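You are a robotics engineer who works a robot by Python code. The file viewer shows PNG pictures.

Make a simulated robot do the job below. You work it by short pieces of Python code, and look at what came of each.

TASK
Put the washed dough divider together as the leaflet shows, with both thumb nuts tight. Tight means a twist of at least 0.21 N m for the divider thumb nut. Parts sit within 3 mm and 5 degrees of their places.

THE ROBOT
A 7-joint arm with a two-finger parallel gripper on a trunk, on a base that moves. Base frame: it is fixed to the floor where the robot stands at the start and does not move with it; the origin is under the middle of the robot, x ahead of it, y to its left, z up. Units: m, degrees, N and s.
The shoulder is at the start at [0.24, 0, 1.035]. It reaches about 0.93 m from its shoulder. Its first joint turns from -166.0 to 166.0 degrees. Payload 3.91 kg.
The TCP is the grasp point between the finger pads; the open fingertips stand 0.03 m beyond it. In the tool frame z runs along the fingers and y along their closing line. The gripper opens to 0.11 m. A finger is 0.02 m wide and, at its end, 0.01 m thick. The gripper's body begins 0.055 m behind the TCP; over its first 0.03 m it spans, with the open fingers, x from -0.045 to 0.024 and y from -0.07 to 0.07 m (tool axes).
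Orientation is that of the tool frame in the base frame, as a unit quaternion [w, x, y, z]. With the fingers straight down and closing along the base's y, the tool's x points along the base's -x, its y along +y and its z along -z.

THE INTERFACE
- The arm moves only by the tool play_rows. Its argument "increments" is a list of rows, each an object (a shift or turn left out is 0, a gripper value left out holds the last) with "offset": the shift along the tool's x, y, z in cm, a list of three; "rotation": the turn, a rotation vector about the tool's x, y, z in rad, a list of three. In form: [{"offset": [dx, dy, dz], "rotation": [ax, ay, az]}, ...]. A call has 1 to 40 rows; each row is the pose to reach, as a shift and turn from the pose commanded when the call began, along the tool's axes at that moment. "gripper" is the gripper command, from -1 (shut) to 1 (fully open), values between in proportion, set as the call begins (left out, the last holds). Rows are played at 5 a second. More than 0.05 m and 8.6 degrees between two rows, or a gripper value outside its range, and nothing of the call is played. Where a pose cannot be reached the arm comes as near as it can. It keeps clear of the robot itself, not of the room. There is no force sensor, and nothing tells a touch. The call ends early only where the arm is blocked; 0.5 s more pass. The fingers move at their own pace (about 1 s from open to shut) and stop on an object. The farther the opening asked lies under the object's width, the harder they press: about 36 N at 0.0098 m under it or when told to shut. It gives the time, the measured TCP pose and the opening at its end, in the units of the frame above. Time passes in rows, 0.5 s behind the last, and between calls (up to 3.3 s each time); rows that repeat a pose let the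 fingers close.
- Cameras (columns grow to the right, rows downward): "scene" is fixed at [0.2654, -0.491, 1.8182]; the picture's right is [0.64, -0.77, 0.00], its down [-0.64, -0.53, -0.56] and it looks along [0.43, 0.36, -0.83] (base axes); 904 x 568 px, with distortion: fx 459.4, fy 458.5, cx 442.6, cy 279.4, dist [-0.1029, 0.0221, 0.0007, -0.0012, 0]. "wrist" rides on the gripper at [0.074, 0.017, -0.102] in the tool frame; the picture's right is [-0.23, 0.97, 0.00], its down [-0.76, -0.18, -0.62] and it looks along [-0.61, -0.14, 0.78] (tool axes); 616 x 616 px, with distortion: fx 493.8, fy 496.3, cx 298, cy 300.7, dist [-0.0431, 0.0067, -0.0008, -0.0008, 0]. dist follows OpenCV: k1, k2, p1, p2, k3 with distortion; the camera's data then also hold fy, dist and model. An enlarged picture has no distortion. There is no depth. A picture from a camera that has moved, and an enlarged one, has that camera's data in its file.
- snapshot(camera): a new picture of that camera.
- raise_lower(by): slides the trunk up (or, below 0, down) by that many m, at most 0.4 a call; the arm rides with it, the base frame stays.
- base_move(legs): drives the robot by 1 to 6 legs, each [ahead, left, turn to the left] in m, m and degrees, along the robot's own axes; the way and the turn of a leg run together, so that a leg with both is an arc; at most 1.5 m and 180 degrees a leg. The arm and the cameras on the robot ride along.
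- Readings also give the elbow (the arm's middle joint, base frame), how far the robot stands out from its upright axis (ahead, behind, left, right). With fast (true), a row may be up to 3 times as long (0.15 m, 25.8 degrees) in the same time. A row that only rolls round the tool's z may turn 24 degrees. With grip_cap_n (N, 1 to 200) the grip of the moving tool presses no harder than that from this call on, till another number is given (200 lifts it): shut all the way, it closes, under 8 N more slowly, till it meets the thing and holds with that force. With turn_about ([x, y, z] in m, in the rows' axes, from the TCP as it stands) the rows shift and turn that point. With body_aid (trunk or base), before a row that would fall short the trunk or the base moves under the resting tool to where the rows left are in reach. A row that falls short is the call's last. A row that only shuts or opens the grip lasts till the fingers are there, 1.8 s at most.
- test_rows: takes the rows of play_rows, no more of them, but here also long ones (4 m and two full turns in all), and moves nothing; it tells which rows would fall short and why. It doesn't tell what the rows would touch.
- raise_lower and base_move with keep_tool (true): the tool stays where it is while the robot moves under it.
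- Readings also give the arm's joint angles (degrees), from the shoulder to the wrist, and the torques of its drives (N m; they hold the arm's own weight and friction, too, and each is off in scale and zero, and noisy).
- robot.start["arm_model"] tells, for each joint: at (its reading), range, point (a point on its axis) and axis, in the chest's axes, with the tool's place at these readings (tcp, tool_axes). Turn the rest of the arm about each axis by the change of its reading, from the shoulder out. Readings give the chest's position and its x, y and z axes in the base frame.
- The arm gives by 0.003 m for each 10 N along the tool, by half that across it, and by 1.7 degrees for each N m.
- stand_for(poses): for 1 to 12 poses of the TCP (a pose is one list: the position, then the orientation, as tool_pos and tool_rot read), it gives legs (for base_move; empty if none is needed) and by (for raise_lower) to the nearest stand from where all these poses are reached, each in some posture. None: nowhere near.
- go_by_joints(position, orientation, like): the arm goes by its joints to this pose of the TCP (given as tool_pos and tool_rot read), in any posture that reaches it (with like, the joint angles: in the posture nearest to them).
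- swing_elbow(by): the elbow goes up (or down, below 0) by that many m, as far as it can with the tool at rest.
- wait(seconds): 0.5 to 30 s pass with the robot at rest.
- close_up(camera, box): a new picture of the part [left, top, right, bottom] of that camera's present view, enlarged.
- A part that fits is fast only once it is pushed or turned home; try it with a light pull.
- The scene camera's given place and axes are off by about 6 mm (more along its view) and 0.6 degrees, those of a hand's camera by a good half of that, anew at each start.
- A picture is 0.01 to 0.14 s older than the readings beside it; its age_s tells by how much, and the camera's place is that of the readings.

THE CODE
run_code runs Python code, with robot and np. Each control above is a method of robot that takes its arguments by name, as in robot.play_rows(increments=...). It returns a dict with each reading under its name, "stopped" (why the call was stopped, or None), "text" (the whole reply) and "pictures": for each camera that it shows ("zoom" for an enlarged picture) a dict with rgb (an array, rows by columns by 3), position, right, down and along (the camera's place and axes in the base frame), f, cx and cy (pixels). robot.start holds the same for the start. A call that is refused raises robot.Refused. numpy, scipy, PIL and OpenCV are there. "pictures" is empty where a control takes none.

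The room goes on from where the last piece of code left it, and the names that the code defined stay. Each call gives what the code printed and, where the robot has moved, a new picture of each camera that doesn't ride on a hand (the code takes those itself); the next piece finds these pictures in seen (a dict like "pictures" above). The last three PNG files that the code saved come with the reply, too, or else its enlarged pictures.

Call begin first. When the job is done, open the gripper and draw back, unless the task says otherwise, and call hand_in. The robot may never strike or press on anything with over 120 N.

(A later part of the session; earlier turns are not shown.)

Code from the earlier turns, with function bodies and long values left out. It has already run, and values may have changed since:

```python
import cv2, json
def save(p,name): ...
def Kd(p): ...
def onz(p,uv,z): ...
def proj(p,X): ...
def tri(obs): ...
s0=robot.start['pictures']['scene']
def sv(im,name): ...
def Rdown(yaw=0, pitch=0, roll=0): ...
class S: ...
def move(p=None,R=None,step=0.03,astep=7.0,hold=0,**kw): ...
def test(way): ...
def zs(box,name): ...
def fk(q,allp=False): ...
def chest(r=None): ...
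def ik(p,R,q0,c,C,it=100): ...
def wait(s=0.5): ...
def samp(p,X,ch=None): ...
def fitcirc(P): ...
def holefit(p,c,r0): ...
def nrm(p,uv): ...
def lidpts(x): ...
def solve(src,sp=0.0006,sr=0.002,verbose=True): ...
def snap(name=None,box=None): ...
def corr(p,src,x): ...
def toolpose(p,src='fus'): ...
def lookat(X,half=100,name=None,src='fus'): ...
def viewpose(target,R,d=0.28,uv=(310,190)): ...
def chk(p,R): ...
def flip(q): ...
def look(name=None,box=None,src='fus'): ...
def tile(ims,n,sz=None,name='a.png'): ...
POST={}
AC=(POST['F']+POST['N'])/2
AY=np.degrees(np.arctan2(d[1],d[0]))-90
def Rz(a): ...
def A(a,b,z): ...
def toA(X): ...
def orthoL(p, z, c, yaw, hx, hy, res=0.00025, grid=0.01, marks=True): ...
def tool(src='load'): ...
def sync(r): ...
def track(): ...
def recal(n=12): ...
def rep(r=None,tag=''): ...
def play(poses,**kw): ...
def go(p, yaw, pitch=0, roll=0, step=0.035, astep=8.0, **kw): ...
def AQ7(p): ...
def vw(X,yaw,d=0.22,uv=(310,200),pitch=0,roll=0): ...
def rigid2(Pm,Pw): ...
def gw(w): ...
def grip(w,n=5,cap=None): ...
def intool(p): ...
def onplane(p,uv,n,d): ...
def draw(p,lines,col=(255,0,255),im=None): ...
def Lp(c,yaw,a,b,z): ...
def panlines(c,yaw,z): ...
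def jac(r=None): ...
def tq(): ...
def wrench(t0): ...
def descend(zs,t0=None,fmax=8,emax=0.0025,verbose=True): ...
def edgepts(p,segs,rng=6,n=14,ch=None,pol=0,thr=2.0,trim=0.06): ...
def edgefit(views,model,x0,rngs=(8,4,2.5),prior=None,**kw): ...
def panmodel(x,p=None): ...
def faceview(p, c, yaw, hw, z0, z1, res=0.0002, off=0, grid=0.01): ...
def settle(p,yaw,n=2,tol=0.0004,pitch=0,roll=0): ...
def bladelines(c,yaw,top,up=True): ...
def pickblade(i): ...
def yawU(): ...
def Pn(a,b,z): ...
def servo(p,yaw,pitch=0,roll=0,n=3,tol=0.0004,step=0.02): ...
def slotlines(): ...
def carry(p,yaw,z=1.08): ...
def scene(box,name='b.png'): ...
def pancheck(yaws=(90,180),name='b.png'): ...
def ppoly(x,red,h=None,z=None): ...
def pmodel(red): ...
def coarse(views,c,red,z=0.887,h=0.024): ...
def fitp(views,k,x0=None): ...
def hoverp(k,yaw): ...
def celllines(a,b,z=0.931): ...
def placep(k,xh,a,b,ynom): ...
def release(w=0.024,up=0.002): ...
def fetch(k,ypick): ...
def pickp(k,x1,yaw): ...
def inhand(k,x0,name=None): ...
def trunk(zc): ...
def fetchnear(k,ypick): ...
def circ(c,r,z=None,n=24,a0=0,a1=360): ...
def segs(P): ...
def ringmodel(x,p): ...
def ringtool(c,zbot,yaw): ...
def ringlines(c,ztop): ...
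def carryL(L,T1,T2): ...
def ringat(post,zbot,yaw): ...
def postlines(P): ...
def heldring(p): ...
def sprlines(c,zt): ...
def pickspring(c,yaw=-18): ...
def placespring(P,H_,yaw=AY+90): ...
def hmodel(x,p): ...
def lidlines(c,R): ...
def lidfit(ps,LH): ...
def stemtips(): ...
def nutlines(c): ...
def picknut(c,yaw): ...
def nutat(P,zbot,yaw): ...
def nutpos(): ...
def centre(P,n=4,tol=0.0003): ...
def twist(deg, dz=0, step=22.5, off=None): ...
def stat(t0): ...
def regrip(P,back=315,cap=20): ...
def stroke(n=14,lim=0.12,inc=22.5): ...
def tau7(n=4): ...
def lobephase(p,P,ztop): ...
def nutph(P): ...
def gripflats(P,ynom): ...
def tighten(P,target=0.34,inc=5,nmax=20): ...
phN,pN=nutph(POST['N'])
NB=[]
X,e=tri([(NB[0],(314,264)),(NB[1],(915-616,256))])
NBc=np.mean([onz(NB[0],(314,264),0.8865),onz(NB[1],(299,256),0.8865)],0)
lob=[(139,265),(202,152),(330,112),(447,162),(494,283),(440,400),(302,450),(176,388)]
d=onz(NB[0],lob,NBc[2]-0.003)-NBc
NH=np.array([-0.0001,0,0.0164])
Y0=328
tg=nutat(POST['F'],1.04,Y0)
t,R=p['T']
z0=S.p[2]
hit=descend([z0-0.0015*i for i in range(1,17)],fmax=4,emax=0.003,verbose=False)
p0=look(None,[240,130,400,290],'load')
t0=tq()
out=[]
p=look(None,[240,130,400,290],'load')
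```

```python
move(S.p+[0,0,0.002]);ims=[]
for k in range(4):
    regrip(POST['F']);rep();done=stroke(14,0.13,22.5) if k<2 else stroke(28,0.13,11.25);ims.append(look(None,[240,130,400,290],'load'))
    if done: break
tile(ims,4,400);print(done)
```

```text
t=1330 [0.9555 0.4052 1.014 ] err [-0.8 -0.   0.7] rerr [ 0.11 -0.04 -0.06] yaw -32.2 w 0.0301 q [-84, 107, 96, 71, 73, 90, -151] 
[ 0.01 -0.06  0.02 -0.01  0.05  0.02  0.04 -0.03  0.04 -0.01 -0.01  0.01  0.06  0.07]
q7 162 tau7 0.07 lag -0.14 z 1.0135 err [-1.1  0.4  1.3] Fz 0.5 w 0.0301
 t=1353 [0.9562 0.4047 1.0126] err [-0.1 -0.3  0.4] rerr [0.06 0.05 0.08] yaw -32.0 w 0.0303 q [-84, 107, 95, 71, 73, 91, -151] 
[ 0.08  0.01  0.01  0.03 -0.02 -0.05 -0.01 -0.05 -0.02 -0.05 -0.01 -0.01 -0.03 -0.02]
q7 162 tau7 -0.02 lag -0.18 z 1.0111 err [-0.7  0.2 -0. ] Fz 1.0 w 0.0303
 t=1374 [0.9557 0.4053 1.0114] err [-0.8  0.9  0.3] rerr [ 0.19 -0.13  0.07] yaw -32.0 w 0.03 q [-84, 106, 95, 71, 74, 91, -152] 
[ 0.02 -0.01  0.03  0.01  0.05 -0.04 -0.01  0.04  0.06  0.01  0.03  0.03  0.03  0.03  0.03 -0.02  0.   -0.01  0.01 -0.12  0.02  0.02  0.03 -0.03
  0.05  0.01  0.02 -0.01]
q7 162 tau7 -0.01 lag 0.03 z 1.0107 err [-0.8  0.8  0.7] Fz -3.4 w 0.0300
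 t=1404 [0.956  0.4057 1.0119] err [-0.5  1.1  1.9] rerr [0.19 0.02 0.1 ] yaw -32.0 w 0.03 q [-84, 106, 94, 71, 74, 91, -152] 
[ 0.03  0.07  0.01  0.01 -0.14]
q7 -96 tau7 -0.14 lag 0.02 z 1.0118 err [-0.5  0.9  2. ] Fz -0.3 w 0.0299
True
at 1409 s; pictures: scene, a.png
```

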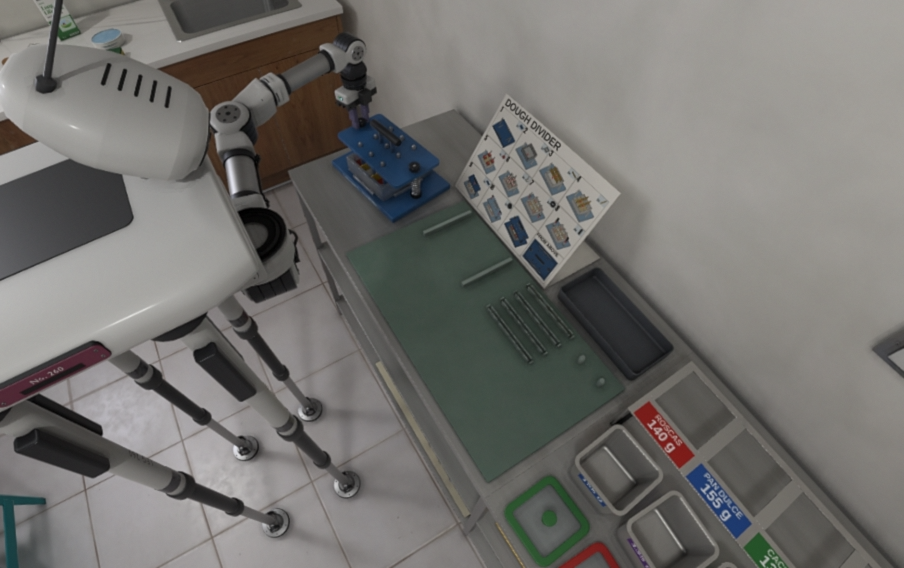

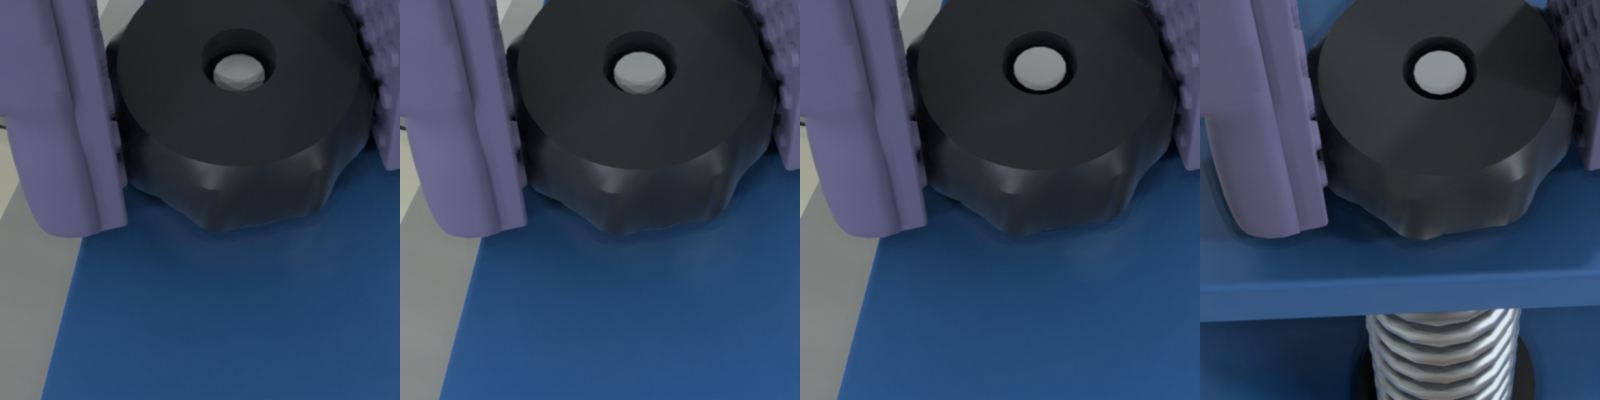

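```python
print(grip(0,6,cap=200))
p=tighten(POST['F'],target=0.26,inc=10,nmax=22);save(p,'a.png');rep()
```

```text
0.0298
tool 10 nut 7.6 (step 7.6) tau 0.01 lag -0.05 w 0.0298
tool 20 nut 18.6 (step 11.0) tau 0.06 lag 0.21 w 0.0298
tool 30 nut 25.0 (step 6.4) tau 0.07 lag 0.21 w 0.0298
tool 40 nut 39.9 (step 14.9) tau 0.03 lag 0.27 w 0.0298
tool 50 nut 49.0 (step 9.1) tau 0.10 lag 0.25 w 0.0298
tool 60 nut 60.1 (step 11.1) tau 0.05 lag 0.10 w 0.0298
tool 70 nut 69.4 (step 9.3) tau 0.07 lag 0.19 w 0.0298
tool 80 nut 78.0 (step 8.6) tau 0.12 lag 0.34 w 0.0298
tool 90 nut 88.2 (step 10.3) tau 0.07 lag -0.00 w 0.0298
tool 100 nut 98.1 (step 9.9) tau 0.12 lag 0.38 w 0.0298
tool 110 nut 109.7 (step 11.6) tau 0.12 lag 0.26 w 0.0298
tool 120 nut 118.8 (step 9.1) tau 0.21 lag 0.21 w 0.0298
tool 130 nut 129.5 (step 10.7) tau 0.21 lag 0.29 w 0.0298
tool 140 nut 139.9 (step 10.5) tau 0.19 lag 0.18 w 0.0298
tool 150 nut 149.5 (step 9.5) tau 0.23 lag 0.41 w 0.0298
tool 160 nut 156.6 (step 7.1) tau 0.24 lag 0.41 w 0.0298
tool 170 nut 168.0 (step 11.4) tau 0.26 lag 0.63 w 0.0298
tool 180 nut 178.6 (step 10.5) tau 0.30 lag 0.45 w 0.0298
 t=1424 [0.9558 0.4049 1.0109] err [-0.7  0.2  1.6] rerr [-0.12 -0.16  0.45] yaw 92.1 w 0.0298 q [-84, 99, 84, 71, 83, 98, 83]
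at 1424 s; pictures: scene, a.png
```

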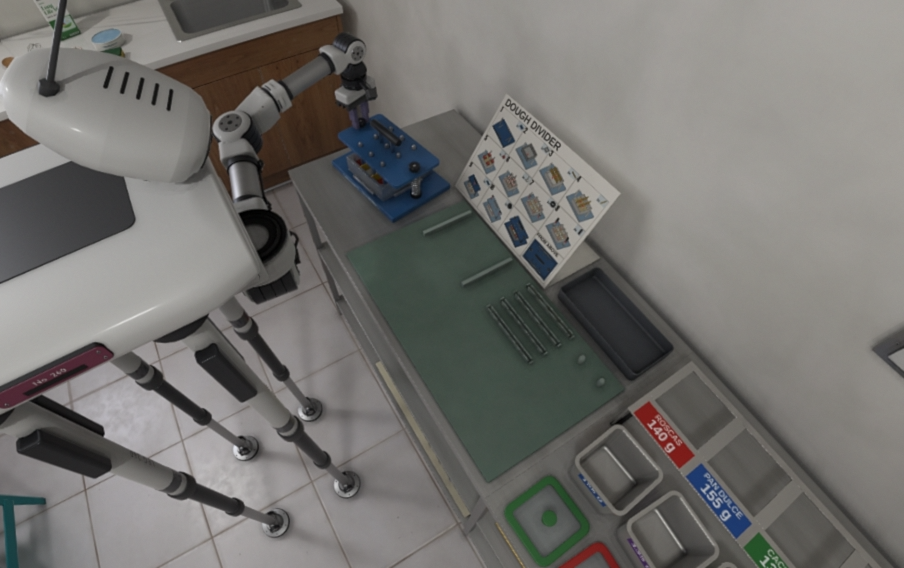

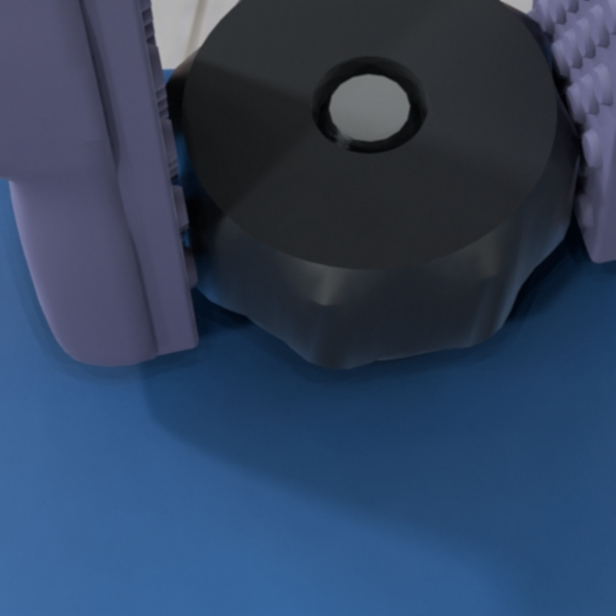

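```python
p=tighten(POST['F'],target=0.40,inc=7,nmax=6);save(p,'a.png');rep()
```

```text
tool 7 nut 8.1 (step 8.1) tau 0.33 lag 0.74 w 0.0298
tool 14 nut 14.8 (step 6.8) tau 0.35 lag 0.75 w 0.0298
tool 21 nut 22.1 (step 7.3) tau 0.40 lag 0.91 w 0.0298
tool 28 nut 29.9 (step 7.8) tau 0.50 lag 1.00 w 0.0298
 t=1426 [0.9557 0.4055 1.011 ] err [-0.8  0.8  1.9] rerr [-0.02 -0.17  1.  ] yaw 64.6 w 0.0298 q [-84, 98, 84, 71, 84, 98, 110]
at 1427 s; pictures: scene, a.png
```

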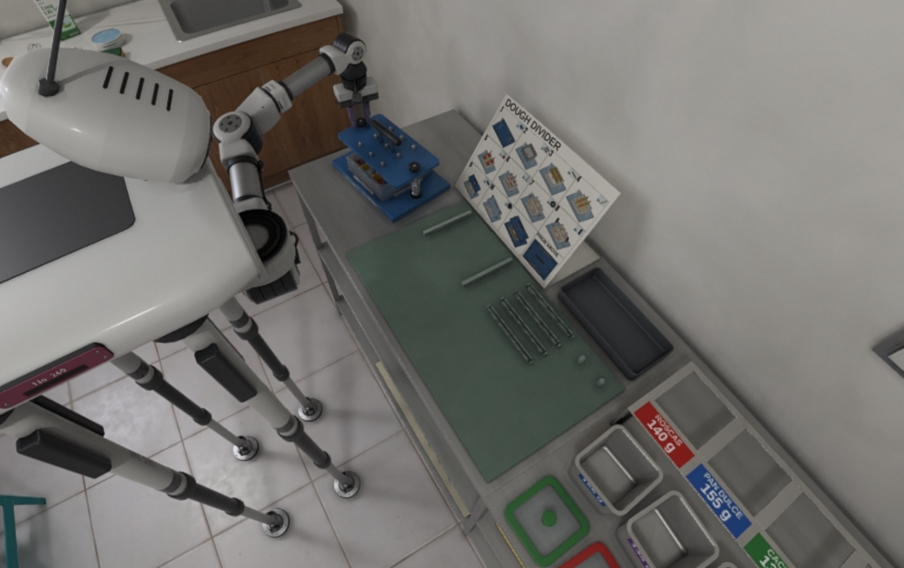

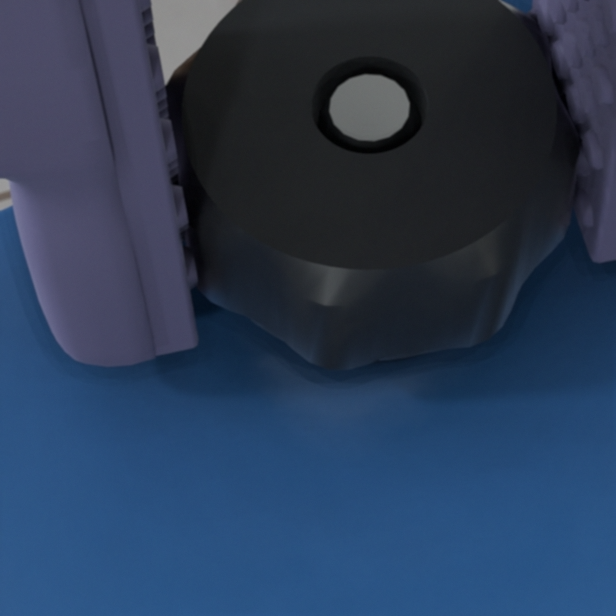

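```python
twist(-0.8,0,off=np.zeros(3));grip(0.044,6);phF,pF=nutph(POST['F']);print('far phase',phF)
move([S.p[0],S.p[1],1.11],step=0.015)
go([POST['N'][0],POST['N'][1],1.11],137);go([POST['N'][0],POST['N'][1],1.04],137,step=0.015);wait();track();recal(4)
servo([POST['N'][0],POST['N'][1],1.035],137);move(S.p-[0,0,0.024],step=0.006);wait();print('near phase',nutph(POST['N'])[0],'was',phN)
gripflats(POST['N'],137);print(tau7(3))
p=tighten(POST['N'],target=0.38,inc=5,nmax=3);save(p,'a.png')
```

```text
far phase 41.01562669057707
recal n 4 [-0.69 -0.02  1.32] [ 0.08 -0.01  0.03]
servo 2 err [ 0.3 -0.3  0.4] [ 0.24 -0.05 -0.04]
near phase 26.531971359642405 was 24.276203649045765
w 0.0297
 t=1446 [0.9171 0.1586 1.0099] err [0.4 1.3 0.3] rerr [ 0.02 -0.02  0.16] yaw 139.1 w 0.0297 q [-78, 107, 87, 102, 73, 89, 0] 
[-0.02 -0.02  0.  ]
tool 5 nut 4.8 (step 4.8) tau 0.40 lag 0.55 w 0.0297
at 1448 s; pictures: scene, a.png
```

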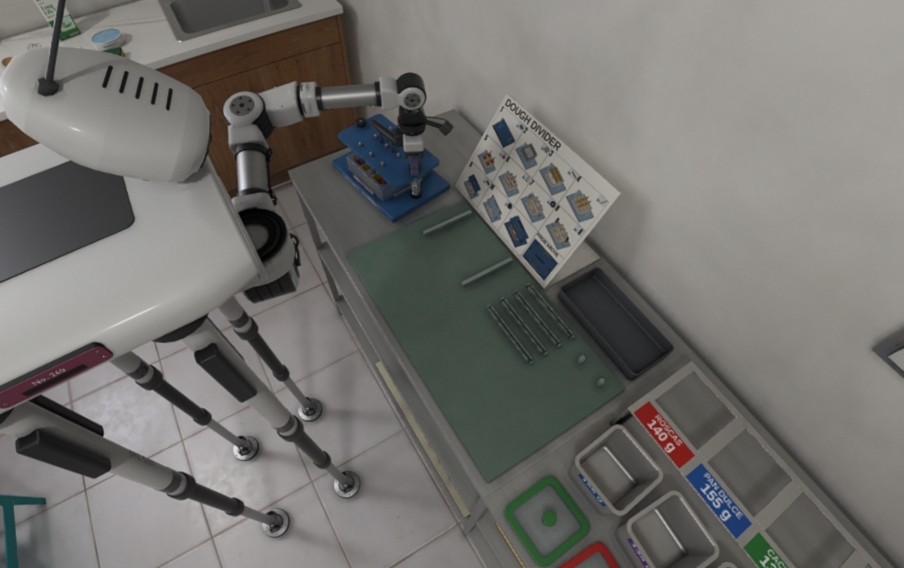

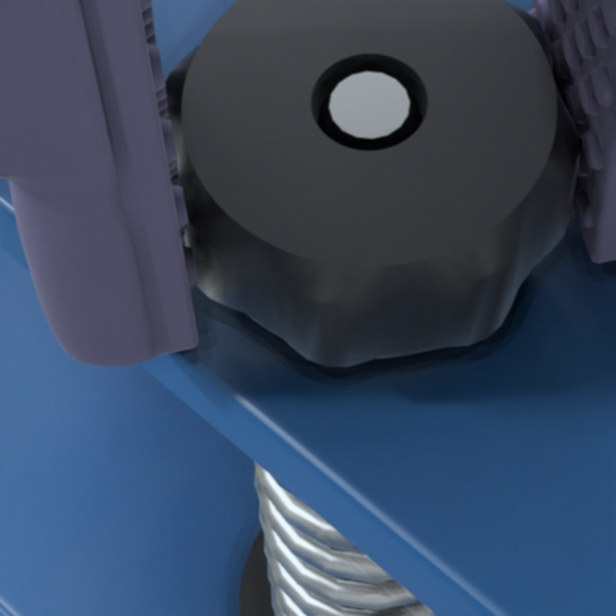

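```python
twist(-0.6,0,off=np.zeros(3));grip(0.046,6);move([S.p[0],S.p[1],1.12],step=0.015);grip(0.11,5)
FV=[]
for y in(180,10):
    vw(A(0,0,0.976),AY+y,0.37,(310,190));FV.append(look())
LZ=0.9757
for p in FV:
    o=[]
    for a,b in[(i,j) for i in(-1,1) for j in(-1,0,1)]: pass
sv(np.vstack([orthoL(p,0.987,AC,AY,0.10,0.17,0.0004,0.053) for p in FV]),'a.png')
def lidmodel(x,p):
    f=lambda a,b:Lp(x[:2],x[3],a,b,x[2])
    return [(f(x[4],-.11),f(x[4],.11)),(f(-x[4],-.11),f(-x[4],.11)),(f(-.05,x[5]),f(.05,x[5])),(f(-.05,-x[5]),f(.05,-x[5]))]
x,e=edgefit(FV,lidmodel,[AC[0],AC[1],LZ,AY,0.078,0.145],rngs=(8,4,2.5));print('lid',toA(x[:3])*1000,x[3]-AY,x[4:],e)
go([0.80,0.20,1.17],10);go([0.70,-0.03,1.20],-17);wait();rep()
z=scene([320,95,460,230]);
```

```text
lid [  1.4973  -0.3993 972.4053] -0.2428389352942748 [0.0796 0.1438] (92, 0.24)
 t=1466 [ 0.7007 -0.0297  1.2022] err [0.7 0.3 2.2] rerr [-0.11  0.13 -0.03] yaw -17.0 w 0.1101 q [-68, 118, 51, 119, 46, 105, 112]
at 1466 s; pictures: scene, a.png, b.png
```

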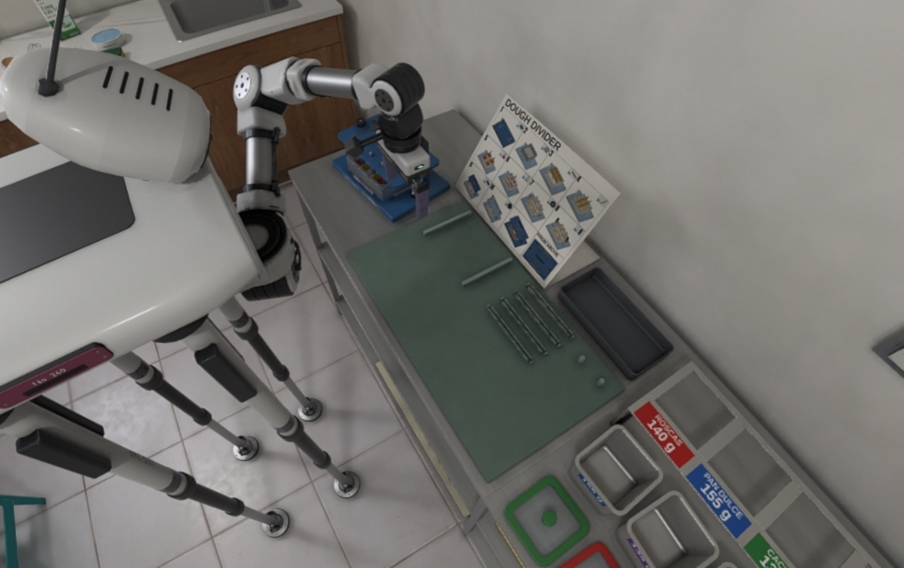

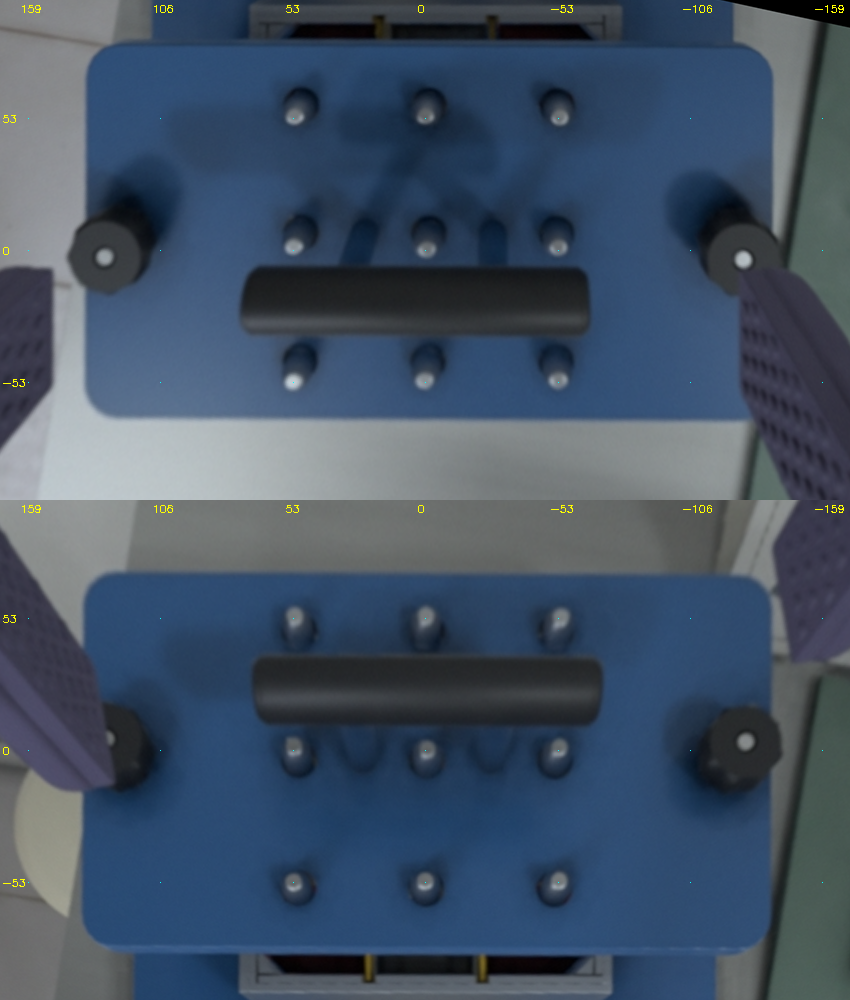

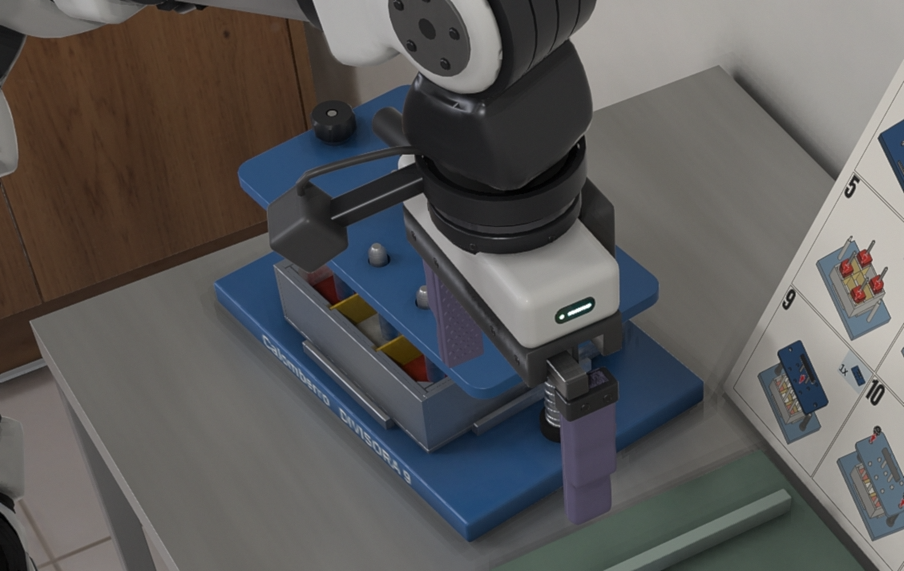

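```python
R=Rdown(30,35);p_=viewpose(A(0,0,0.94),R,0.46,(310,200));print(p_,test([(p_,R)]))
tx=test([(p_,R)])
if 'every' in tx and p_[2]>1.03:
    go(p_,30,35);wait();look('a.png',[90,0,530,400])
go([0.70,-0.15,1.18],-17);go([0.58,-0.25,1.18],-17);wait(2);rep()
z=scene([320,95,460,230]);
s1=robot.snapshot(camera='scene')['pictures']['scene']
d=np.abs(cv2.GaussianBlur(s1['rgb'],(5,5),0).astype(int)-cv2.GaussianBlur(s0['rgb'],(5,5),0)).max(2)
sv(np.clip(d*4,0,255).astype(np.uint8),'c.png')
```

```text
[0.6827 0.1585 1.1198] would fall short: row 1 (row 1: joint 4 at its end (1 is at the shoulder); short by 0.04 m and 11.0 degrees; the last pose is in reach with the trunk moved by -0.05 m; with body_aid the robot looks for a place from which the rows are in reach)
 t=1470 [ 0.5812 -0.2491  1.1823] err [1.2 0.9 2.3] rerr [-0.12  0.1  -0.02] yaw -17.0 w 0.1101 q [-18, 117, 62, 111, 54, 103, 75]
at 1470 s; pictures: scene, b.png, c.png
```

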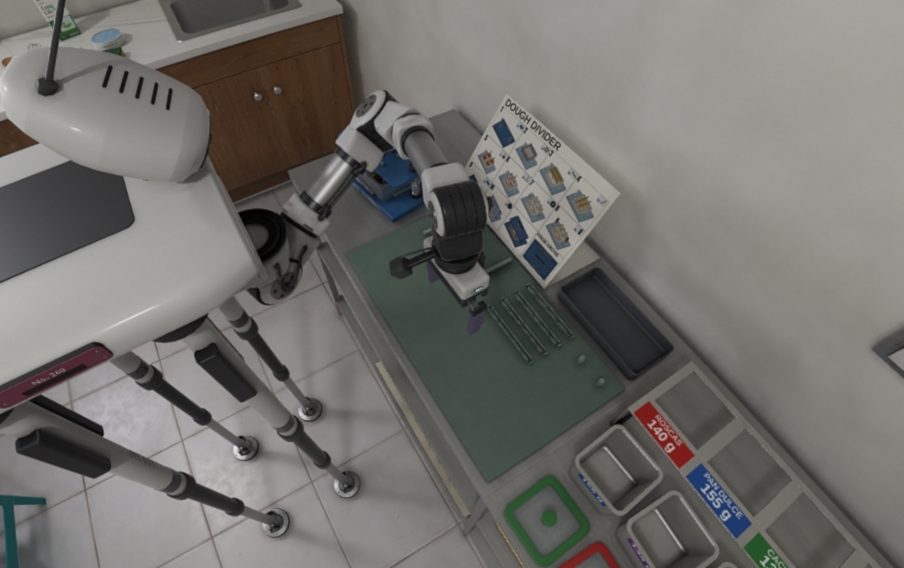

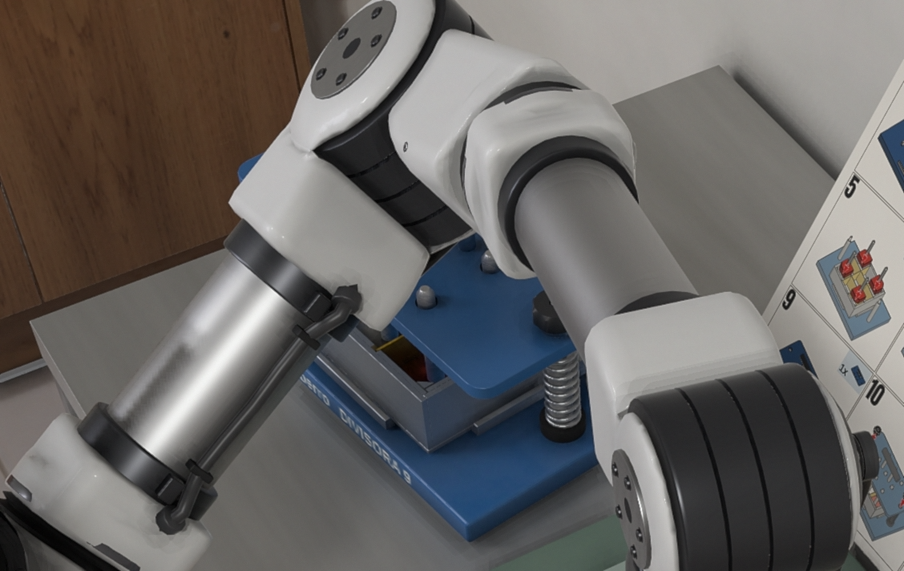

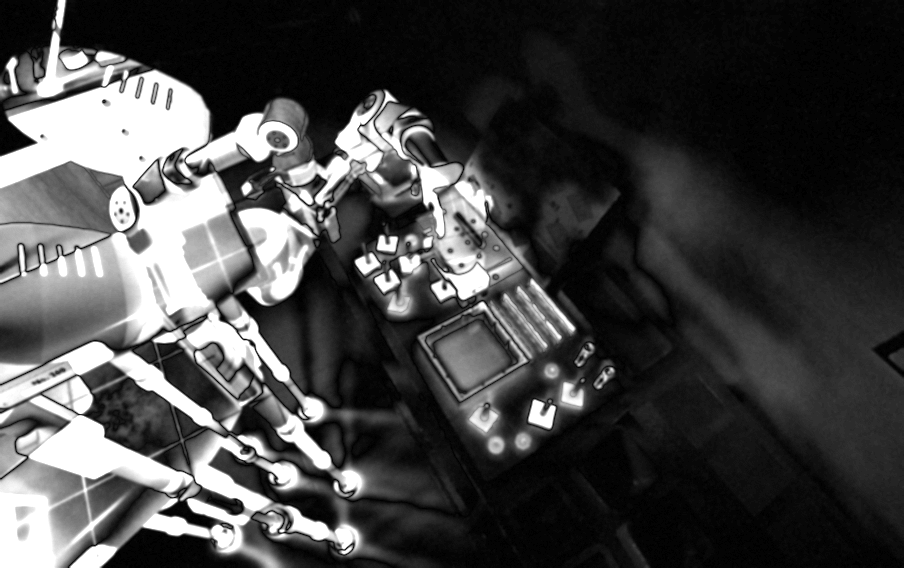

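```python
go([0.50,-0.48,1.16],-17);wait(2);rep();z=scene([320,100,460,225]);
```

```text
t=1474 [ 0.5005 -0.4802  1.1614] err [ 0.5 -0.2  1.4] rerr [-0.07  0.08  0.06] yaw -16.9 w 0.1101 q [26, 116, 83, 70, 67, 104, 79]
at 1474 s; pictures: scene, b.png
```

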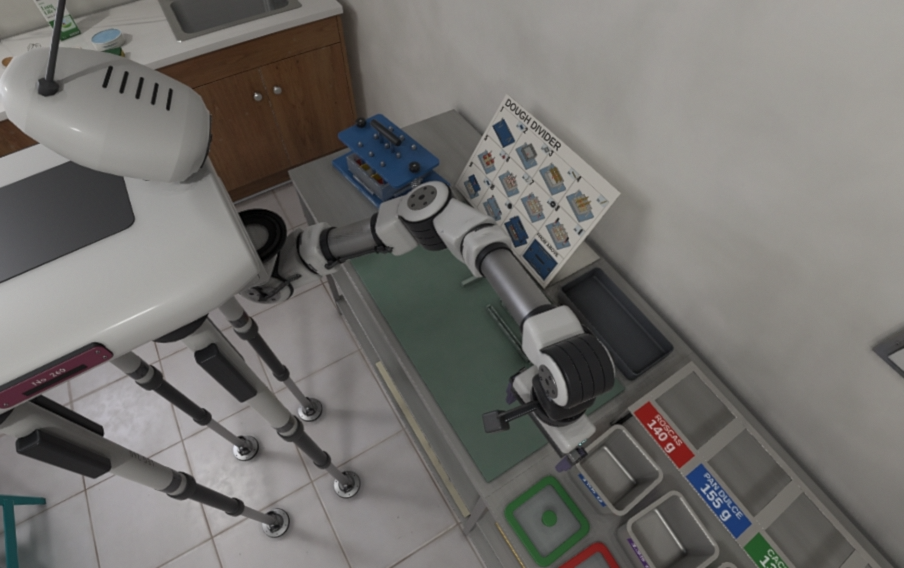

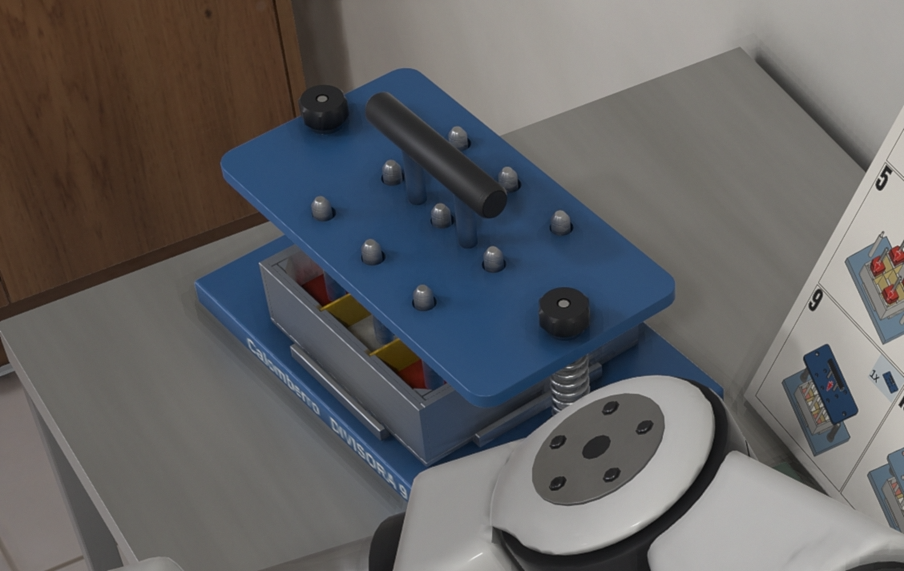

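Request:
hand_in()

```text
Handed in.
```

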